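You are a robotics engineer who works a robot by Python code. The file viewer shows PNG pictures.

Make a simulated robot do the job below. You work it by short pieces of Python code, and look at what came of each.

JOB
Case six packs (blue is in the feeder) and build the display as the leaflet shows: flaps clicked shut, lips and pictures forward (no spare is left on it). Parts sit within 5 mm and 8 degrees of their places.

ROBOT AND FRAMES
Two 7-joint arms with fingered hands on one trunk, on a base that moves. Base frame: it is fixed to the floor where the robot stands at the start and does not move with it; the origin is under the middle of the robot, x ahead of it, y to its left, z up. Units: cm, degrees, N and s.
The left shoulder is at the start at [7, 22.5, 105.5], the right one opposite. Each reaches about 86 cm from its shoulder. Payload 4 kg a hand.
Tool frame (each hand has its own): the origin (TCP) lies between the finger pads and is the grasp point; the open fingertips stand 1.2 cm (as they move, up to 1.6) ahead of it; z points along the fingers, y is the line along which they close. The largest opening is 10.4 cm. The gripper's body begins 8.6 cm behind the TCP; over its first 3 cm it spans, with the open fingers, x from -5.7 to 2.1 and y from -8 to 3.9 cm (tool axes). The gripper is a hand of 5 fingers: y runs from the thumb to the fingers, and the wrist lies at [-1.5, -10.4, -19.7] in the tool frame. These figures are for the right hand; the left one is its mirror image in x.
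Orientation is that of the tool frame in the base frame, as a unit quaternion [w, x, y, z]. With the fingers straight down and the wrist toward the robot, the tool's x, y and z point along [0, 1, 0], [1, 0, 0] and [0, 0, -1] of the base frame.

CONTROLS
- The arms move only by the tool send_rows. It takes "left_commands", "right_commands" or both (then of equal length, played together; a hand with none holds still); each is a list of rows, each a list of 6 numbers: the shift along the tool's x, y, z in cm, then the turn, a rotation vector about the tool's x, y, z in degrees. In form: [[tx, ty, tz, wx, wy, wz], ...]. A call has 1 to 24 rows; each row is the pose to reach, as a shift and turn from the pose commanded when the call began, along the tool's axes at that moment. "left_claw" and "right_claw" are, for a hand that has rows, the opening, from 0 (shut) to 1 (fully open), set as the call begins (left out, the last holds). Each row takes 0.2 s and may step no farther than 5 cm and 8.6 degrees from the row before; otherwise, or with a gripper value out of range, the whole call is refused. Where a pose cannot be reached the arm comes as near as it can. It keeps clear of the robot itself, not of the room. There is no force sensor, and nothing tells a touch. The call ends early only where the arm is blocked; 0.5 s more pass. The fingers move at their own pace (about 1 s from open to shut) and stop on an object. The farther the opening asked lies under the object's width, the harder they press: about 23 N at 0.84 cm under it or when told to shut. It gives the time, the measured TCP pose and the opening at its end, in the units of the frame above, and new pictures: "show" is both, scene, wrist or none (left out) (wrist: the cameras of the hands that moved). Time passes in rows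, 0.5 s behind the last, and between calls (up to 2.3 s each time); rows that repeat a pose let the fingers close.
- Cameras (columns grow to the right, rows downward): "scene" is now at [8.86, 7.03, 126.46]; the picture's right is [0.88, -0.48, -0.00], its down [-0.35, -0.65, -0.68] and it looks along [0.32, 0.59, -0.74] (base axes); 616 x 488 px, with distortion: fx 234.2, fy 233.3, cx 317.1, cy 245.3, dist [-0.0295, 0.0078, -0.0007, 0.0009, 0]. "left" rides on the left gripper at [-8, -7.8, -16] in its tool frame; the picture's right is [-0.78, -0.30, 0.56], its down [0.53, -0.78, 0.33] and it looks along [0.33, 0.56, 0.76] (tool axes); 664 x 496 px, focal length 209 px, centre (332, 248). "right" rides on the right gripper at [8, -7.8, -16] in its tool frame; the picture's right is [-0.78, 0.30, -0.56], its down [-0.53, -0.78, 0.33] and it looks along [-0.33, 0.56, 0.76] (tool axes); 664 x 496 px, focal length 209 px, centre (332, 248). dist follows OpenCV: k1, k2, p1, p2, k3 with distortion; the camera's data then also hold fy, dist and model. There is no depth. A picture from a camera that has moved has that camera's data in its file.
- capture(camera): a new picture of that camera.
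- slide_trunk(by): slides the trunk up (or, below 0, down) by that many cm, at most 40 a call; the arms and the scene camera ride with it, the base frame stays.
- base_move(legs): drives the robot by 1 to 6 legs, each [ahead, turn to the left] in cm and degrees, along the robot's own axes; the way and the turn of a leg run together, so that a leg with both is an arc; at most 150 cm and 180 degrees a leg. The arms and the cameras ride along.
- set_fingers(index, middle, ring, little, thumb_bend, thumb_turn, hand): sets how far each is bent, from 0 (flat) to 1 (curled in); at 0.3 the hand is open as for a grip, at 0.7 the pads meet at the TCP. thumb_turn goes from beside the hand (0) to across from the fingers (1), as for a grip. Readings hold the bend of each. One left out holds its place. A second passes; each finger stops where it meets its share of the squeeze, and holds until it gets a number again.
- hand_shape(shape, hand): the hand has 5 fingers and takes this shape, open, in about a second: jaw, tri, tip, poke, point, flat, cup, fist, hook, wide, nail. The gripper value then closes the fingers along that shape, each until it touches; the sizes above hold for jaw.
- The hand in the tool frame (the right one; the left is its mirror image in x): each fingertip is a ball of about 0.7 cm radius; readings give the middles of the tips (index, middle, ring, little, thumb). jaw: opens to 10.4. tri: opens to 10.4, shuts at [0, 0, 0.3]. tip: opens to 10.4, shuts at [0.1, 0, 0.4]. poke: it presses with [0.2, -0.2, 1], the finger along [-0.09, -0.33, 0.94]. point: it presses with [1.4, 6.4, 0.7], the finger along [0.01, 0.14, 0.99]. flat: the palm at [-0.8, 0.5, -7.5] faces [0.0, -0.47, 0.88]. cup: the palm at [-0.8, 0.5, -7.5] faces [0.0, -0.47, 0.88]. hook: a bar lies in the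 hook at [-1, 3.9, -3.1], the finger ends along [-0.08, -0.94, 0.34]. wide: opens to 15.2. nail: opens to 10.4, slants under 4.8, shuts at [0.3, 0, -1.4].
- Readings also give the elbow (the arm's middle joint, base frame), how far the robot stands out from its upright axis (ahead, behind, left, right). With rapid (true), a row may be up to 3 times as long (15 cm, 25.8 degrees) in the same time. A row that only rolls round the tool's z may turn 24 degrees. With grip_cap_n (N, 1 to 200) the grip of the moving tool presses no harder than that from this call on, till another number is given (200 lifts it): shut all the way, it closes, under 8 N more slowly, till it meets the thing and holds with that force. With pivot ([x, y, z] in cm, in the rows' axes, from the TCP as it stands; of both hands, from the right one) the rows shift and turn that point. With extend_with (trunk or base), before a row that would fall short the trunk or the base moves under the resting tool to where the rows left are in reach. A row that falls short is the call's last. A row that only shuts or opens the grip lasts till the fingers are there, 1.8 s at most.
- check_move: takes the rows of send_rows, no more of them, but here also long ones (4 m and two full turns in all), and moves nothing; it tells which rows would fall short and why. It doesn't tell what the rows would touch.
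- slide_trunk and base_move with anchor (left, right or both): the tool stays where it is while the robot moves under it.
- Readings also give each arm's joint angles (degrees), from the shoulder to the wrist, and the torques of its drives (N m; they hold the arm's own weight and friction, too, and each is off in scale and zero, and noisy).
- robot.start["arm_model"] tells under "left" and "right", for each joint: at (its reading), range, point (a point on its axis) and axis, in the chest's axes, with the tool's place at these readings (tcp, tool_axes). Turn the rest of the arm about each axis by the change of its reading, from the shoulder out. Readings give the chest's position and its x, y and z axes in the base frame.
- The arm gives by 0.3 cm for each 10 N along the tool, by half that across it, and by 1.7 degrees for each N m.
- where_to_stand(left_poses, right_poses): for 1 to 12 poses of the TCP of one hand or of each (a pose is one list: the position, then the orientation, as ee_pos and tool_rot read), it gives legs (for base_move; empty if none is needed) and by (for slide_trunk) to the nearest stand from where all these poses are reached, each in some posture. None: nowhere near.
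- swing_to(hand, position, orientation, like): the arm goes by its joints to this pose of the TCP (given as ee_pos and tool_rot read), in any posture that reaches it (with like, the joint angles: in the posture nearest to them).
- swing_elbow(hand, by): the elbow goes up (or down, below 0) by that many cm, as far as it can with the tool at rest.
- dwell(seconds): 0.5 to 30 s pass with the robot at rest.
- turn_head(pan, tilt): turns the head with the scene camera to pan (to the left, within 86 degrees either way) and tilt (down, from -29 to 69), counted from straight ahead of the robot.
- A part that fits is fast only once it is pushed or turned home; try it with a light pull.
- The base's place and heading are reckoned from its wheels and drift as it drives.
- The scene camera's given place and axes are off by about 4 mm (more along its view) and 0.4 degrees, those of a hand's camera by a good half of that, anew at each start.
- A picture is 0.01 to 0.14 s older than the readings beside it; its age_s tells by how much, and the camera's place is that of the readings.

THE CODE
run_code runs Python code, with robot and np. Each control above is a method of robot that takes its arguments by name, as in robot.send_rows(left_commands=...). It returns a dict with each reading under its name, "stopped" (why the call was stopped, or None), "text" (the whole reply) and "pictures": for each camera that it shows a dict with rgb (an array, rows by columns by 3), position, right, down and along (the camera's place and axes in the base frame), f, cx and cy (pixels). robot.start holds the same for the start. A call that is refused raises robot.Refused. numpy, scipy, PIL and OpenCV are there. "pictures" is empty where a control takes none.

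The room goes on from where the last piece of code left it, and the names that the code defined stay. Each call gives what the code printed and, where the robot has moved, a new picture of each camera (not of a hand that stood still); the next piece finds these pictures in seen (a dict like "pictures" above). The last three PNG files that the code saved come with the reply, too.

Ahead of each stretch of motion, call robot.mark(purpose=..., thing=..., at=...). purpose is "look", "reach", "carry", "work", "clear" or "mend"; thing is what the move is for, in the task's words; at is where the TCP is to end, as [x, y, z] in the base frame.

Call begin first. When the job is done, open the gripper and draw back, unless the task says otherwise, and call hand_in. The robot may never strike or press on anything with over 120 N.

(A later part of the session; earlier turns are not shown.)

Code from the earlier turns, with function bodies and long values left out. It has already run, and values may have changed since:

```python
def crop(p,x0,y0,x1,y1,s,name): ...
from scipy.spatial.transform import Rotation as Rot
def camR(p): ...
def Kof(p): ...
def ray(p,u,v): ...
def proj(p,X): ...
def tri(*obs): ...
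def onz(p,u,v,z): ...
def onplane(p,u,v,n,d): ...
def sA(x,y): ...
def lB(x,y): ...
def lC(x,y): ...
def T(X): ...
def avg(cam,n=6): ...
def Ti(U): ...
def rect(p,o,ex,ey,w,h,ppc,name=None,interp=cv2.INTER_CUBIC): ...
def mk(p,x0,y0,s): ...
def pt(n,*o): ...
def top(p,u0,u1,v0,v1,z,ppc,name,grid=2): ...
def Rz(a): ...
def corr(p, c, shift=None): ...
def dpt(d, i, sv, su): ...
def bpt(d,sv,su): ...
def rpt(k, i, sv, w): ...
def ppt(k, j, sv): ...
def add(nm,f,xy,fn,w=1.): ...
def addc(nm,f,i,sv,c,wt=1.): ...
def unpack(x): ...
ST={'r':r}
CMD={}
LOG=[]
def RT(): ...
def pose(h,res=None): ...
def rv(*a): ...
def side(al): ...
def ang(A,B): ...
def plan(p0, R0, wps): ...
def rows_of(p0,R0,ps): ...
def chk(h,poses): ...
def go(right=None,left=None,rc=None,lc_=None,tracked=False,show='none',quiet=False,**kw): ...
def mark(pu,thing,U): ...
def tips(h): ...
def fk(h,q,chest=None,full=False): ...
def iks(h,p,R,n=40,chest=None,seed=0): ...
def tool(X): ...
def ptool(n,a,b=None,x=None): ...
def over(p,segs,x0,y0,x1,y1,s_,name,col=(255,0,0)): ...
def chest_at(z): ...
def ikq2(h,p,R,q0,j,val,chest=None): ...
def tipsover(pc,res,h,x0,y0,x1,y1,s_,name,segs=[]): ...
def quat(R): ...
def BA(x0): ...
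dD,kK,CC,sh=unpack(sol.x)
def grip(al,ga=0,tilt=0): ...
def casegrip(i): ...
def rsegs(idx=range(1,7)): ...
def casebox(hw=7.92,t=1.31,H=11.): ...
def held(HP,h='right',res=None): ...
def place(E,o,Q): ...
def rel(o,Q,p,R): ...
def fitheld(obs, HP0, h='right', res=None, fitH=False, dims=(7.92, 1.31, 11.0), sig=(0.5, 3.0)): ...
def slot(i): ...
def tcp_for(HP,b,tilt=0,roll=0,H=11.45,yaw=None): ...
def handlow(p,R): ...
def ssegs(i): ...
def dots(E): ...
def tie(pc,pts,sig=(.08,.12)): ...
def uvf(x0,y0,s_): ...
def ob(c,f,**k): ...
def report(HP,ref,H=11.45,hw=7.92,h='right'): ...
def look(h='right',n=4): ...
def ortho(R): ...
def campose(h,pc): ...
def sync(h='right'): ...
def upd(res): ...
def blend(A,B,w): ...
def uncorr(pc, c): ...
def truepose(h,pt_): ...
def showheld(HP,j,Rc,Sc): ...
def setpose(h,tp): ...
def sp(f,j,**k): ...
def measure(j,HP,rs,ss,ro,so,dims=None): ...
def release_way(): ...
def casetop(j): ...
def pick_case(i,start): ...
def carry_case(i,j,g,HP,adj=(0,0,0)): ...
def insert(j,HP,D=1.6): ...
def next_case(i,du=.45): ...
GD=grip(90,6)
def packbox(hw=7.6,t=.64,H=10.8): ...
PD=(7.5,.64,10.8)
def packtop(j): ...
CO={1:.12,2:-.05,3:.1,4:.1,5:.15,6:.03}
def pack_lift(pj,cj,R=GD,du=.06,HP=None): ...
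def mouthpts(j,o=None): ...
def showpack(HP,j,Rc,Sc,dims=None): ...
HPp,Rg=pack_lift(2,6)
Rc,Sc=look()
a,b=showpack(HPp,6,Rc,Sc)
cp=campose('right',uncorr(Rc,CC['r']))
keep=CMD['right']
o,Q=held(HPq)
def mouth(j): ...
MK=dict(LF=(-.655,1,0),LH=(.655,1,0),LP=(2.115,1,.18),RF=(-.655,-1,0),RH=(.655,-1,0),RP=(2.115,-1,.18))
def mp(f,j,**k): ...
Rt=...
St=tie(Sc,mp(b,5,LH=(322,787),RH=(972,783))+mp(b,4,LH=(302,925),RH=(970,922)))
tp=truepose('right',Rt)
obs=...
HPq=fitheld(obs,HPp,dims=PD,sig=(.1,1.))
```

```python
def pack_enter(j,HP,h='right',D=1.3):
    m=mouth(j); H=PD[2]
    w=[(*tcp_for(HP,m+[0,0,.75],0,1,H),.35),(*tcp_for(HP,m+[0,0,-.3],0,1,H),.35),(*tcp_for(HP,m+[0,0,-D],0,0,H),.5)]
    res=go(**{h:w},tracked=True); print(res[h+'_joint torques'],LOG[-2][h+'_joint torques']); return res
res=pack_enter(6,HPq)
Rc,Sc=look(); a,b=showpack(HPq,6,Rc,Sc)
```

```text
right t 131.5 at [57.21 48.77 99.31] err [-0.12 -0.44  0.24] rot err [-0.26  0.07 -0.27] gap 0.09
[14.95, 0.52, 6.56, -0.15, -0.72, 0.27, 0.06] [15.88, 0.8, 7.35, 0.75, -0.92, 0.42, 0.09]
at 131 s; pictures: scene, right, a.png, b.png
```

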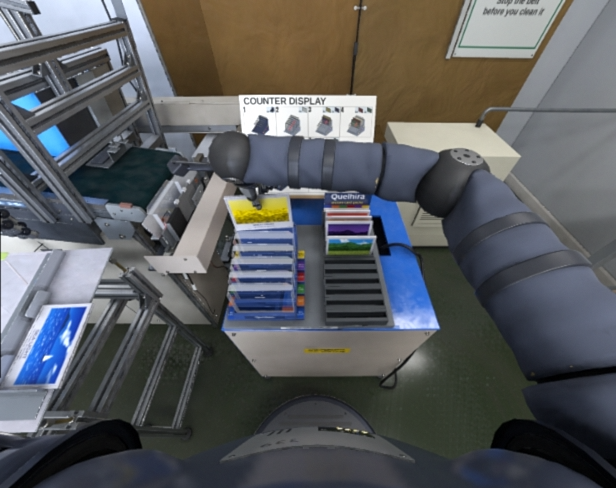

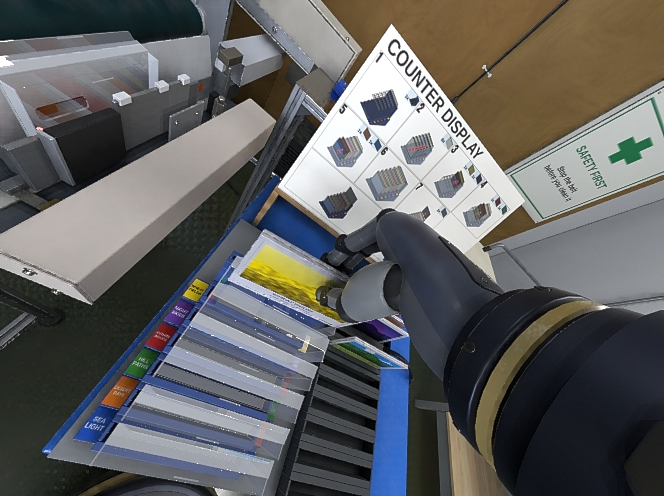

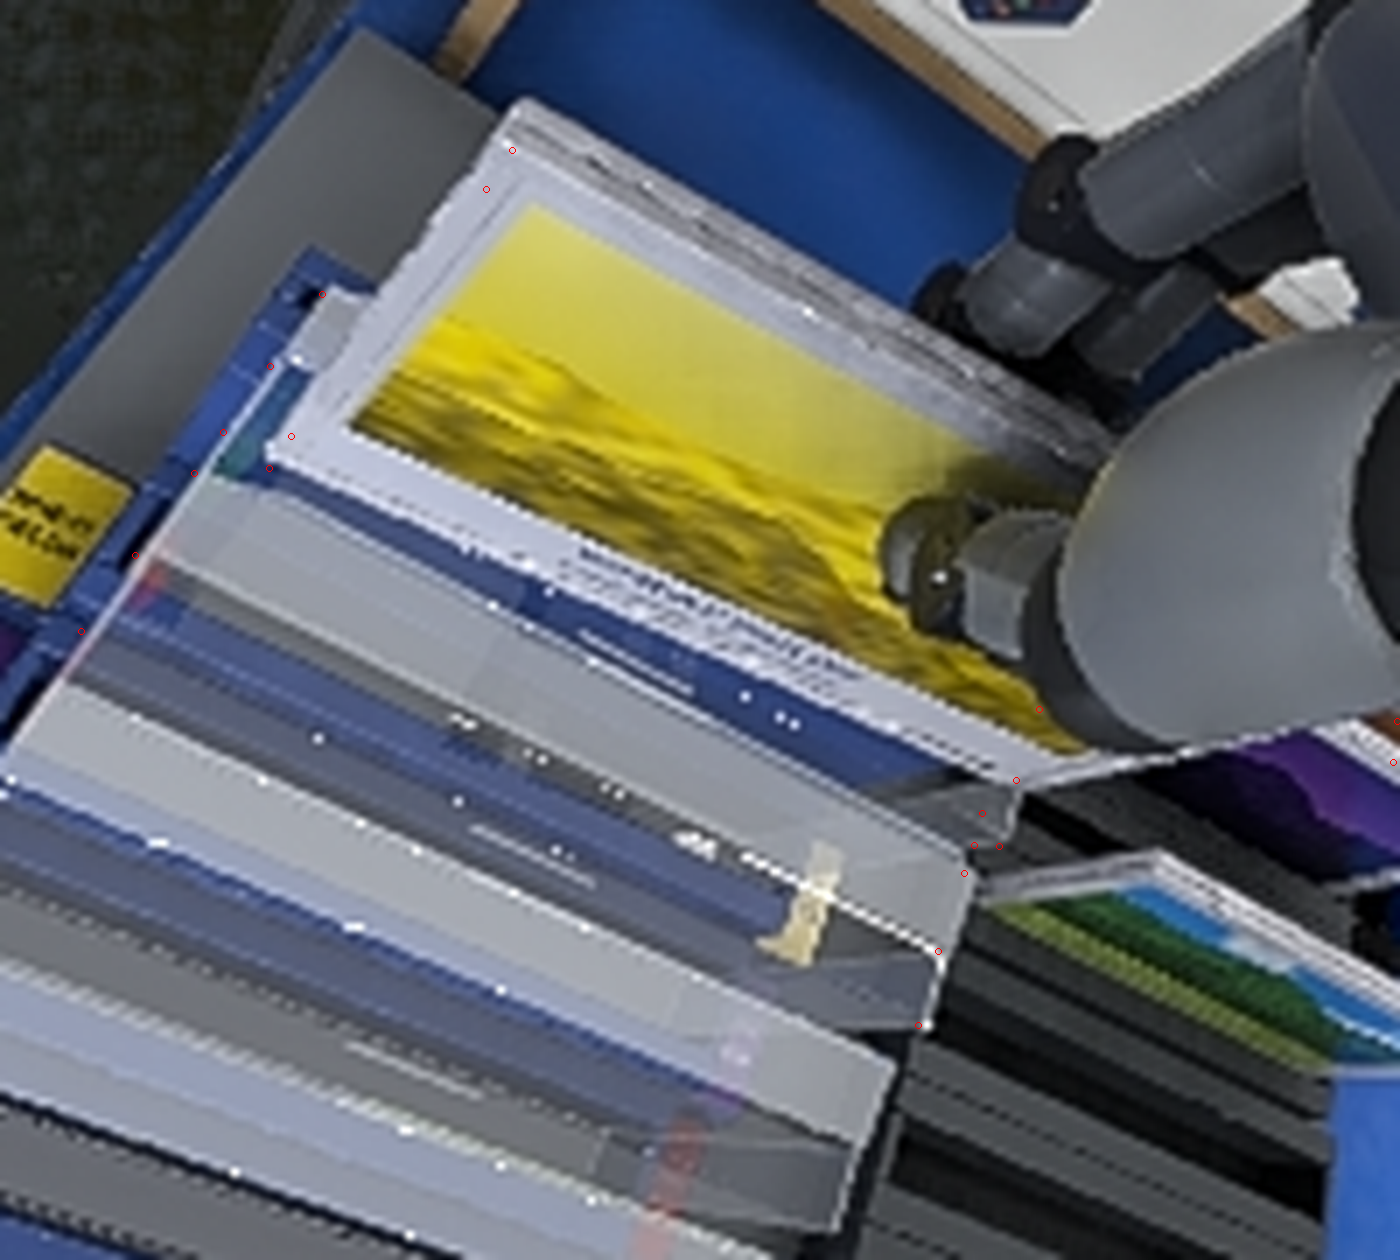

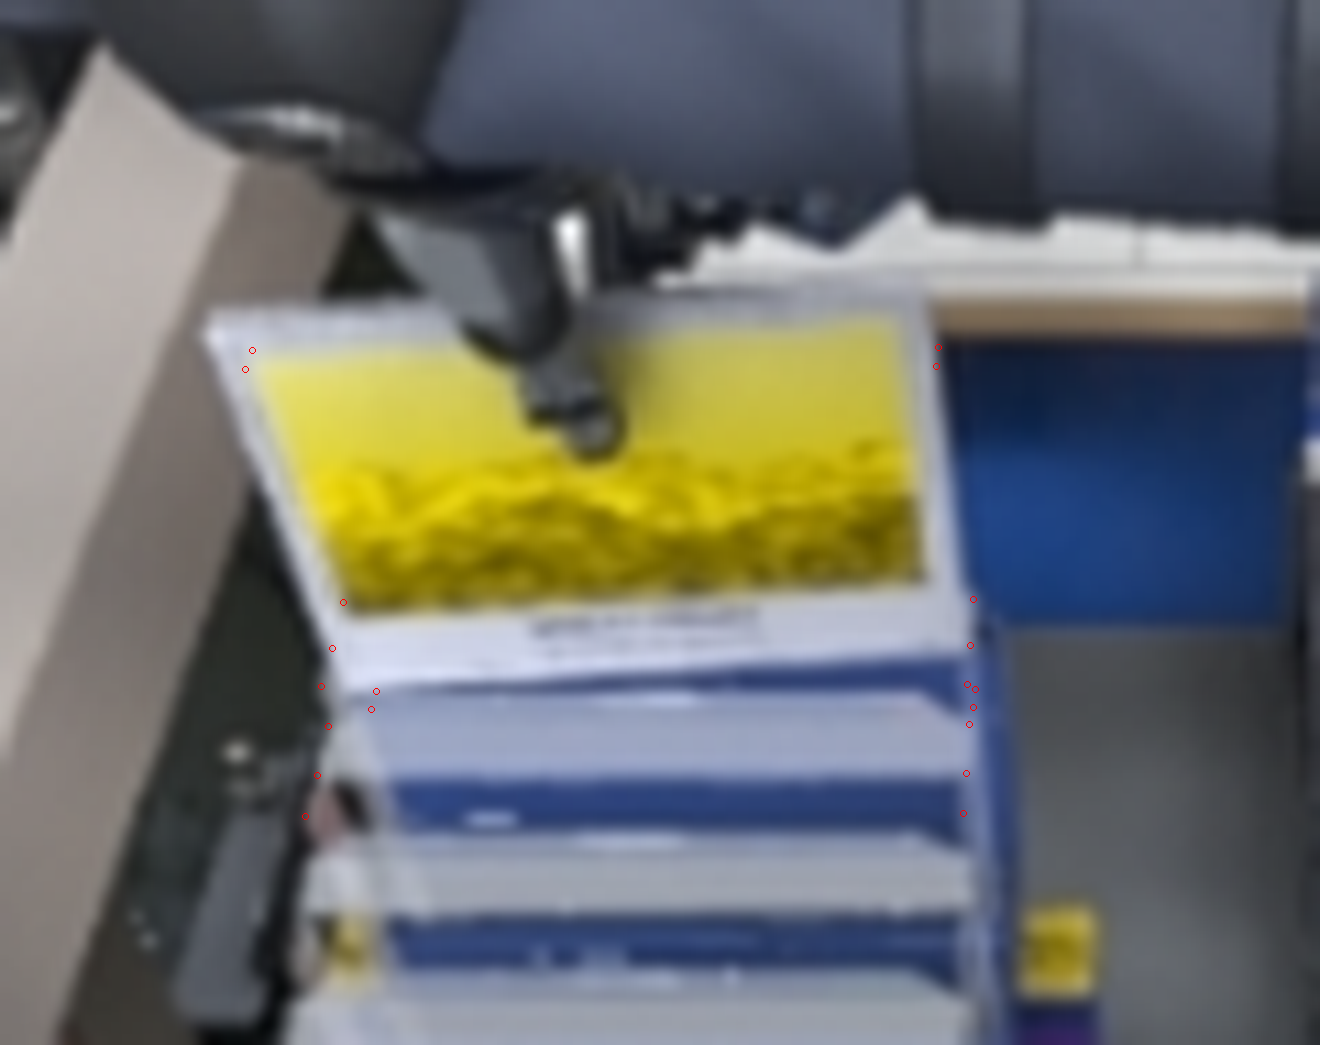

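```python
keep=CMD['right']
Rt=tie(Rc,mp(a,6,LH=(283,362),RF=(1010,842),LP=(333,290))+mp(a,5,LH=(148,552),RF=(930,1028),RH=(945,955),LP=(203,472),RP=(972,868))+[(bpt(dD,1,1),a(312,245))],(.12,.25))
St=tie(Sc,mp(b,5,LH=(322,780),RH=(972,775))+mp(b,4,LH=(302,918),RH=(970,913)))
tp=truepose('right',Rt); print(tp[0]-keep[0],np.degrees(Rot.from_matrix(tp[1]@keep[1].T).as_rotvec())); setpose('right',tp)
obs=ob(Rt,a,TLF=(500,140),TLH=(525,97),BLF=(265,455),BRF=(1018,792))+ob(St,b,TLF=(205,335),TRF=(928,293),BLF=(345,693),BRF=(972,655))
HPr=fitheld(obs,HPq,dims=PD,fitH=True,sig=(1,3)); report(HPr,mouth(6),H=PD[2],hw=PD[0])
for hw,H in ((7.55,10.9),(7.62,11.0)):
    H_=fitheld(obs,HPq,dims=(hw,.64,H),sig=(1,3)); report(H_,mouth(6),H=H,hw=hw)
print(ST['r']['right_fingertips'])
crop(Rc,215,245,275,300,16,'a.png');crop(Rc,300,300,360,355,16,'b.png')
```

```text
tie [-0.11  0.04  0.06 -0.02 -0.17 -0.06] res [-0.34  0.13 -0.14  0.42 -0.11  0.11 -0.25 -0.1  -0.36 -0.53  0.34 -0.68  0.28 -0.39  0.21  0.55  0.18  0.64]
tie [-0.03 -0.02  0.    0.04 -0.06  0.02] res [-0.06 -0.12 -0.11  0.08  0.2  -0.16 -0.31  0.04]
[ 0.01 -0.01  0.13] [-0.25  0.32 -0.1 ]
fit [-0.04 -0.09  1.6  -0.07 -0.48  4.29  0.23] sd [0.16 0.02 0.2  0.24 0.85 0.32 0.22] res px [ 0.03  0.12 -0.03 -0.07  0.06  0.13 -0.06  0.02  0.47 -0.18 -0.68  0.08  0.2  -0.19 -0.88 -0.11]
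roll/tilt/yaw [-0.31 -0.15  4.08] bottom L [-0.52 -0.18  0.38] R [ 0.55 -0.14  0.47]
fit [ 0.08 -0.14  1.44  0.06  0.05  4.42  0.  ] sd [0.1  0.02 0.11 0.23 0.39 0.31 0.5 ] res px [ 0.07  0.02 -0.08 -0.07 -0.14  0.06  0.24 -0.    0.76  0.01 -0.15  0.31  0.13 -0.16 -0.58 -0.1 ]
roll/tilt/yaw [-0.17  0.37  4.21] bottom L [-0.52 -0.21  0.14] R [ 0.59 -0.16  0.19]
fit [ 0.07 -0.21  1.45  0.18 -0.22  4.51  0.  ] sd [0.1  0.02 0.12 0.26 0.39 0.32 0.5 ] res px [ 0.01  0.02 -0.13 -0.12 -0.38 -0.09  0.53  0.    0.68 -0.03  0.42  0.27  0.11 -0.05 -0.14 -0.01]
roll/tilt/yaw [-0.06  0.11  4.3 ] bottom L [-0.49 -0.25  0.07] R [ 0.65 -0.2   0.09]
[[0.87, 0.64, 0.42], [-0.87, 0.84, 0.38], [-2.51, -0.55, -6.58], [-3.72, -0.46, -7.01], [-0.15, -0.89, 0.26]]
at 131 s; pictures: a.png, b.png
```

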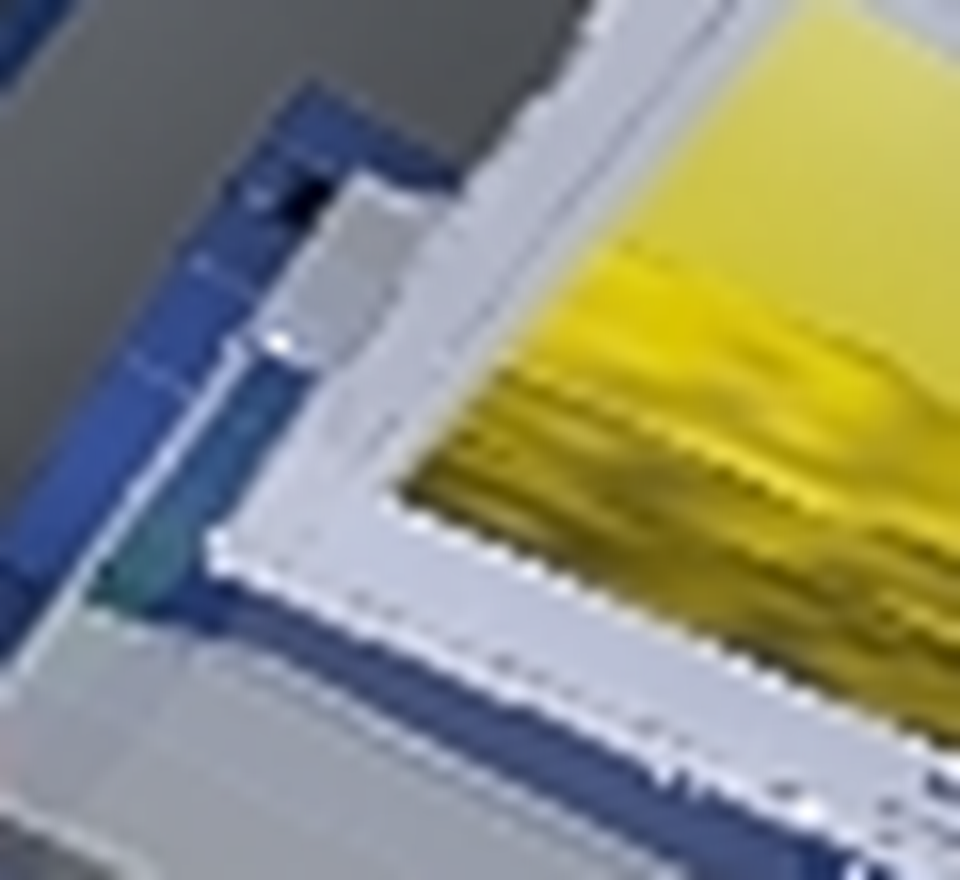

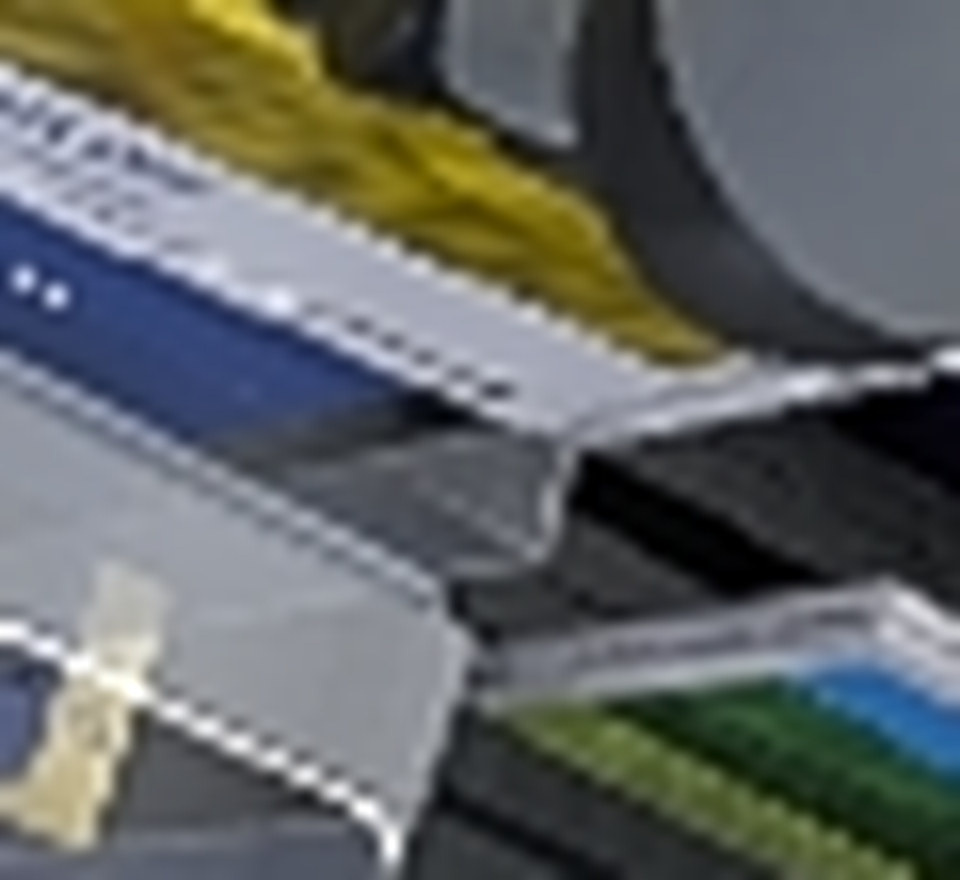

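```python
PD=(7.58,.64,11.0)
HPr=fitheld(obs,HPq,dims=PD,sig=(1,3))
p1,R1=tcp_for(HPr,mouth(6)+[0,-.35,1.35],0,-6,PD[2]); p,R=CMD['right']
mark("mend","yellow pack caught on the rim",p1)
res=go(right=[(p+[0,0,.8],R,.4),(p1,R1,.5,2.5)],tracked=True); print(res['right_fingertips'])
Rc,Sc=look(); a,b=showpack(HPr,6,Rc,Sc)
```

```text
fit [ 0.05 -0.17  1.48  0.09 -0.26  4.43  0.  ] sd [0.1  0.02 0.11 0.24 0.38 0.31 0.5 ] res px [ 0.02  0.04 -0.09 -0.1  -0.21 -0.02  0.32  0.    0.65 -0.05  0.07  0.24  0.16 -0.09 -0.37 -0.03]
right t 132.9 at [ 57.04  49.66 100.29] err [-0.26 -0.33 -0.07] rot err [-0.06 -0.07  0.35] gap 0.15
[[0.87, 0.64, 0.42], [-0.87, 0.84, 0.38], [-2.51, -0.55, -6.58], [-3.72, -0.46, -7.01], [-0.15, -0.89, 0.26]]
at 133 s; pictures: scene, right, a.png, b.png
```

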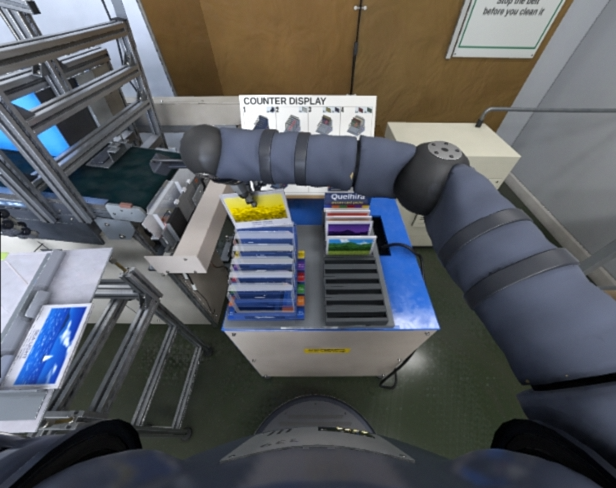

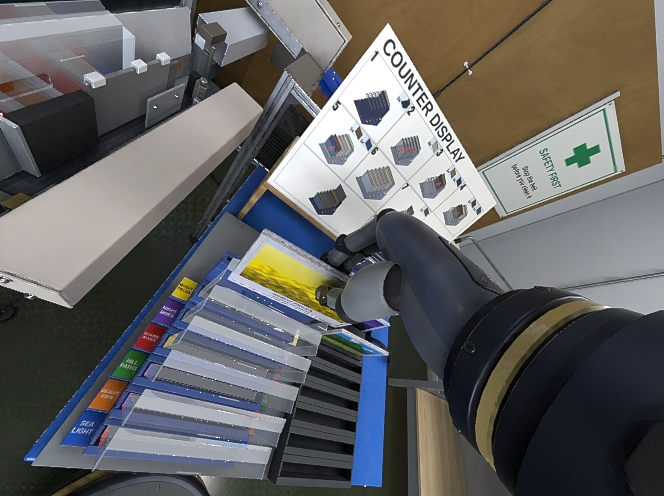

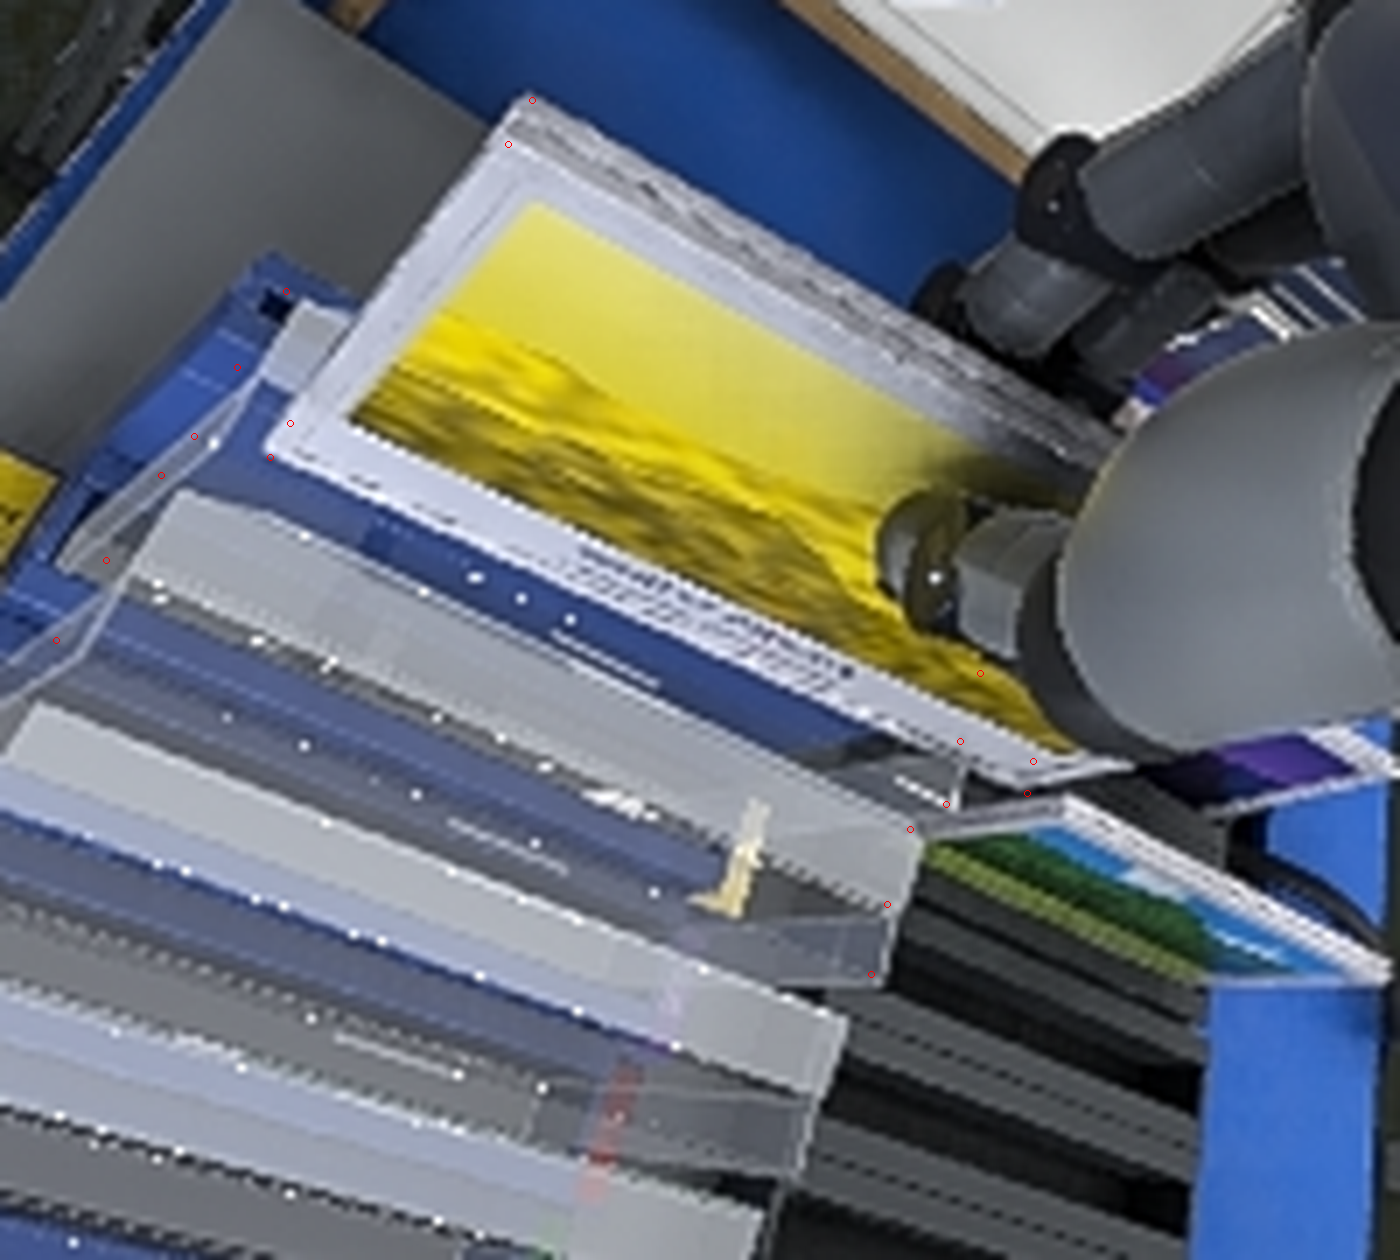

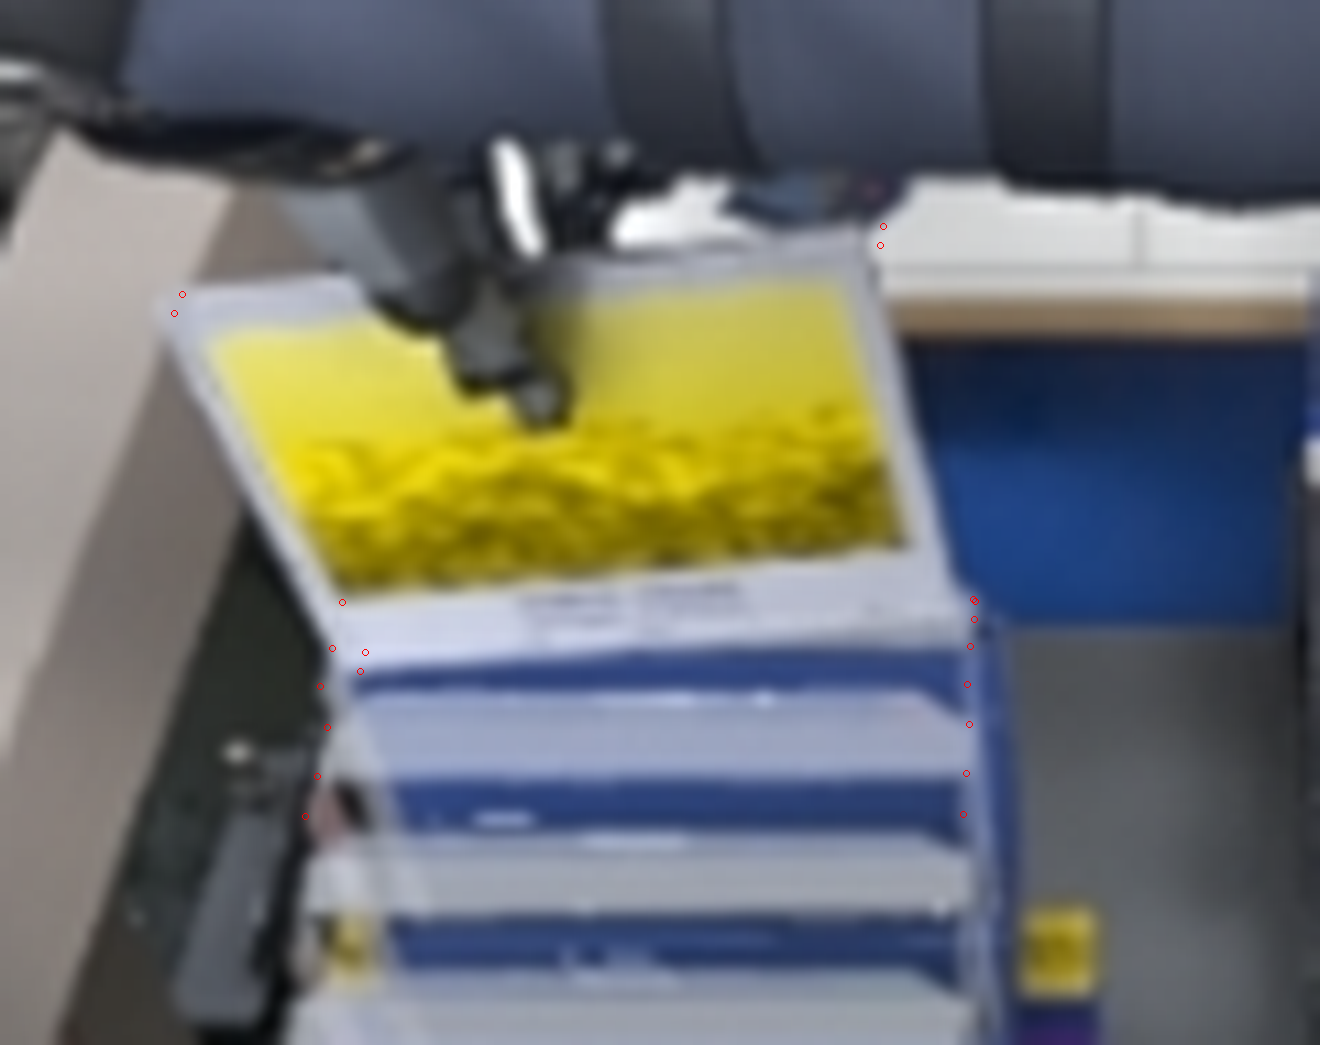

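```python
def pmeasure(j,HP,rs,ss,ro,so,h='right',sig=(.3,2)):
    keep=CMD[h]; Rt=tie(Rc,rs,(.15,.25)); St=tie(Sc,ss) if ss else Sc
    tp=truepose(h,Rt); print('true-cmd',tp[0]-keep[0],np.degrees(Rot.from_matrix(tp[1]@keep[1].T).as_rotvec())); setpose(h,tp)
    H_=fitheld(ob(Rt,a,**ro)+ob(St,b,**so),HP,h=h,dims=PD,sig=sig); report(H_,mouth(j),H=PD[2],hw=PD[0],h=h); return H_
HPs=pmeasure(6,HPr,mp(a,6,LH=(262,378),LF=(215,445),LP=(303,300),RF=(958,812))+mp(a,5,LH=(128,572),LF=(80,655),LP=(180,488),RP=(925,840),RH=(902,915),RF=(883,987))+[(bpt(dD,1,1),a(268,252))],
  mp(b,5,LH=(322,780),RH=(972,775))+mp(b,4,LH=(302,918),RH=(970,913)),dict(TLF=(503,140),TLH=(527,95),BLF=(265,450),BRF=(1020,787)),dict(TLF=(155,315),TRF=(865,245),BLF=(338,672),BRF=(955,618)))
def pack_enter(j,HP,h='right',sg=1):
    m=mouth(j); H=PD[2]; ro=-6*sg
    w=[(*tcp_for(HP,m+[0,-.3*sg,1.15],0,ro,H),.35),(*tcp_for(HP,m+[0,-.3*sg,.3],0,ro,H),.43),(*tcp_for(HP,m+[0,.17*sg,-.1],0,ro,H),.32),(*tcp_for(HP,m+[0,.15*sg,-1.1],0,ro*.9,H),.5),(*tcp_for(HP,m+[0,0,-2.],0,0,H),.5)]
    res=go(**{h:w},tracked=True); print(res[h+'_joint torques'],LOG[-2][h+'_joint torques']); return res
mark("carry","yellow pack into the rear case",mouth(6)+[0,0,2])
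res=pack_enter(6,HPs)
Rc,Sc=look(); a,b=showpack(HPs,6,Rc,Sc)
```

```text
tie [-0.2  -0.12 -0.06  0.15 -0.14  0.02] res [-0.81  0.02 -0.19  0.34  0.19  0.41  0.26  0.32 -0.23 -0.09 -0.47 -0.53  0.14 -0.28 -0.1  -0.13 -0.03 -0.17  0.36 -0.41  0.86  0.4 ]
tie [-0.03 -0.02  0.    0.04 -0.06  0.02] res [-0.06 -0.12 -0.11  0.08  0.19 -0.16 -0.3   0.04]
true-cmd [-0.19  0.05 -0.21] [ 0.22 -0.07  0.45]
fit [-0.11  0.    0.22  0.39 -0.63  0.36  0.  ] sd [0.08 0.02 0.09 0.26 0.37 0.32 0.5 ] res px [-0.05 -0.    0.01 -0.05 -0.52 -0.03  0.39 -0.06  0.12 -0.13  0.11  0.29  0.27 -0.22  0.2   0.09]
roll/tilt/yaw [-5.39 -0.7   0.73] bottom L [-0.26 -0.2   0.64] R [-0.07 -0.13  2.06]
right t 135.6 at [57.28 49.01 97.57] err [-0.11 -0.37  0.7 ] rot err [-0.18  0.02 -0.15] gap 0.12
[13.01, 2.21, 4.72, -0.85, -0.31, -0.08, 0.01] [16.47, 1.71, 6.83, -0.13, -0.97, 0.25, 0.13]
at 136 s; pictures: scene, right, a.png, b.png
```

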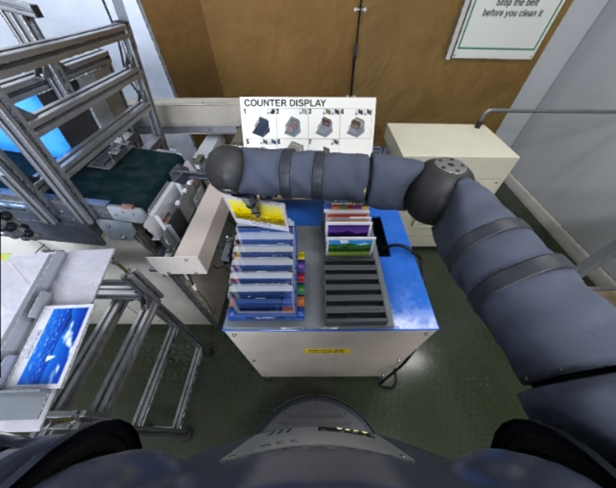

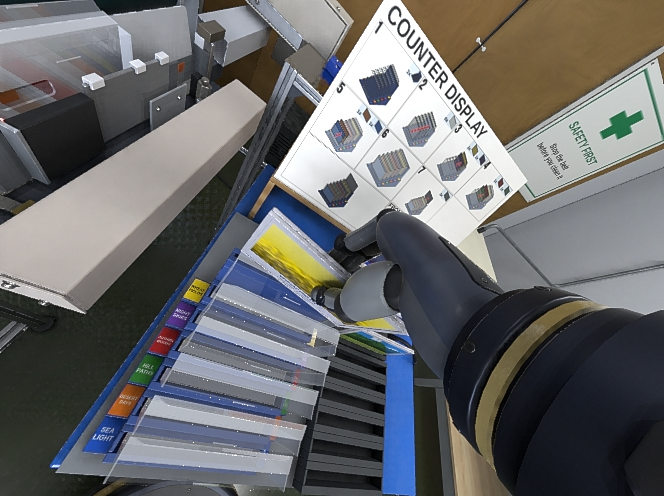

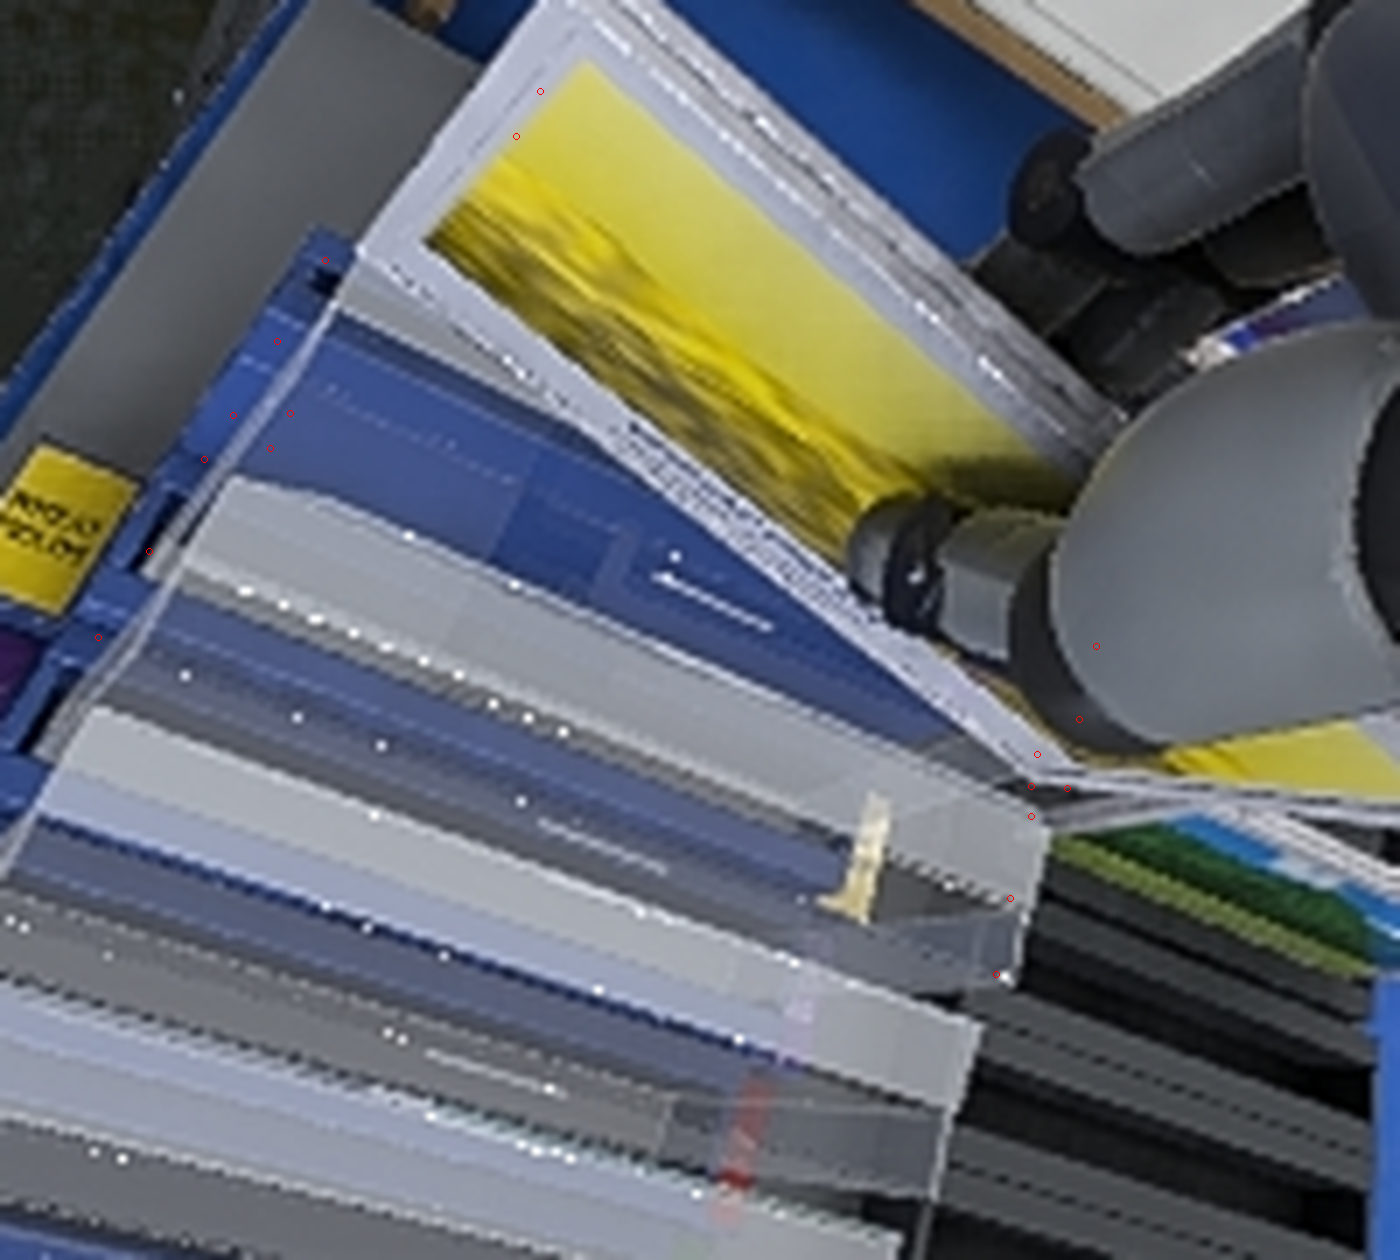

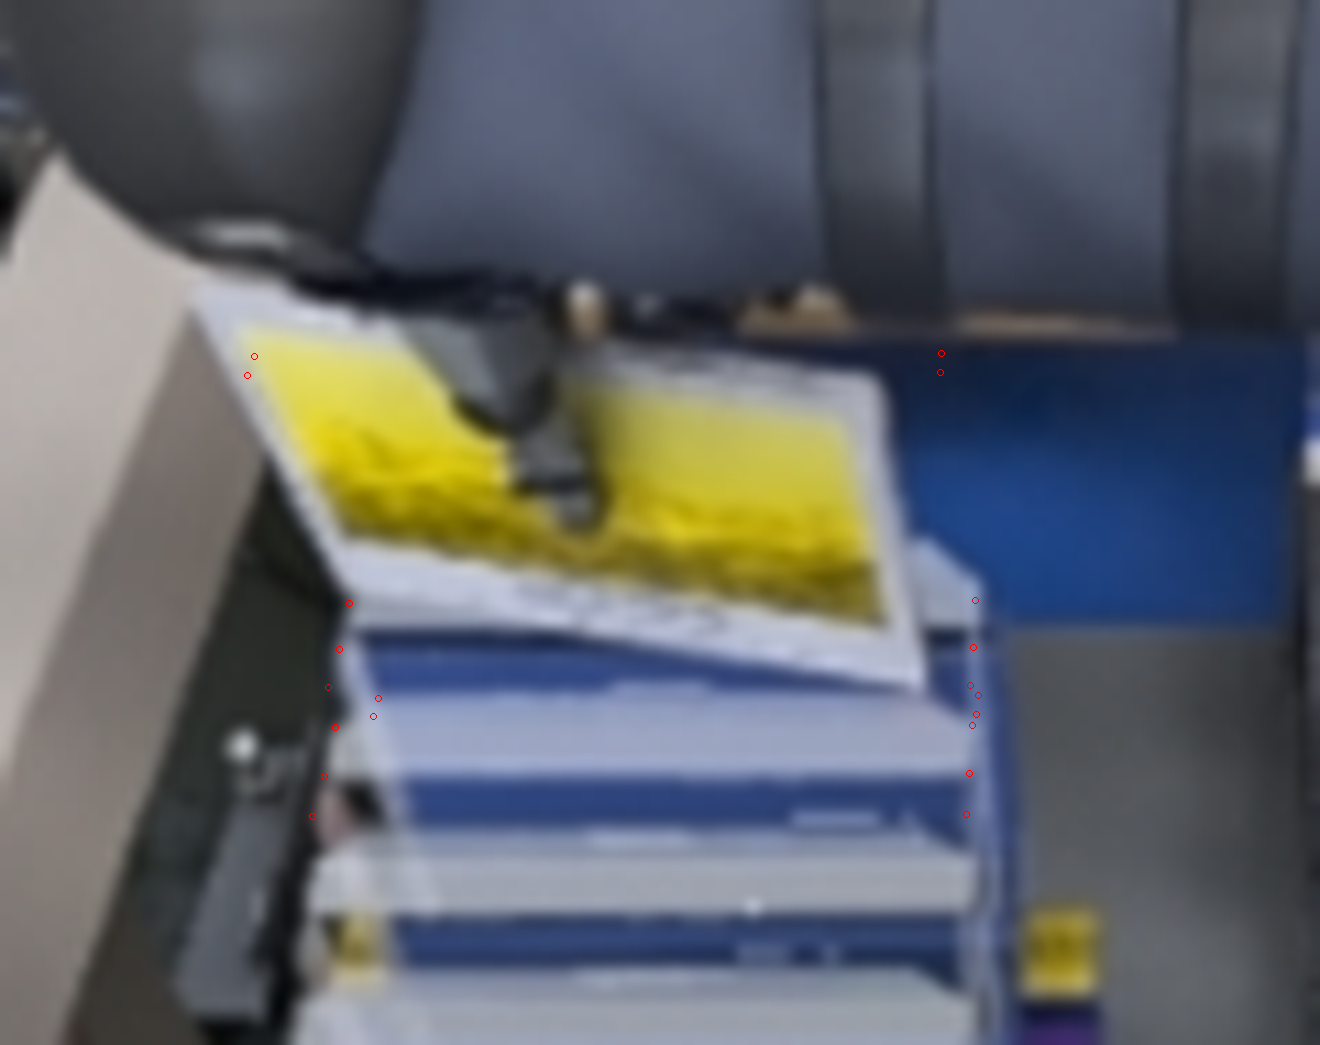

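```python
print(ST['r']['right_fingertips'])
Rfail,Sfail=Rc,Sc
p,R=CMD['right']; mark("mend","yellow pack twisted on the rim",p+[0,0,2.8])
res=go(right=[(p+[0,0,2.8],R,.7)],tracked=True); print(res['right_fingertips'])
Rc,Sc=look(n=8); a,b=showpack(HPs,6,Rc,Sc)
crop(Rc,150,270,350,470,7,'c.png')
```

```text
[[0.97, 0.68, 0.38], [-0.85, 0.58, 0.16], [-2.57, -0.42, -6.69], [-3.74, -0.48, -7.07], [0.21, -1.1, 0.35]]
right t 137.0 at [57.44 49.05 99.94] err [ 0.05 -0.33  0.27] rot err [-0.06 -0.18 -0.3 ] gap 0.0
[[0.97, 0.58, 0.38], [-0.76, 0.89, 0.34], [-2.54, -0.47, -6.59], [-3.74, -0.48, -7.07], [-0.33, -0.95, 0.27]]
at 137 s; pictures: scene, right, a.png, b.png, c.png
```

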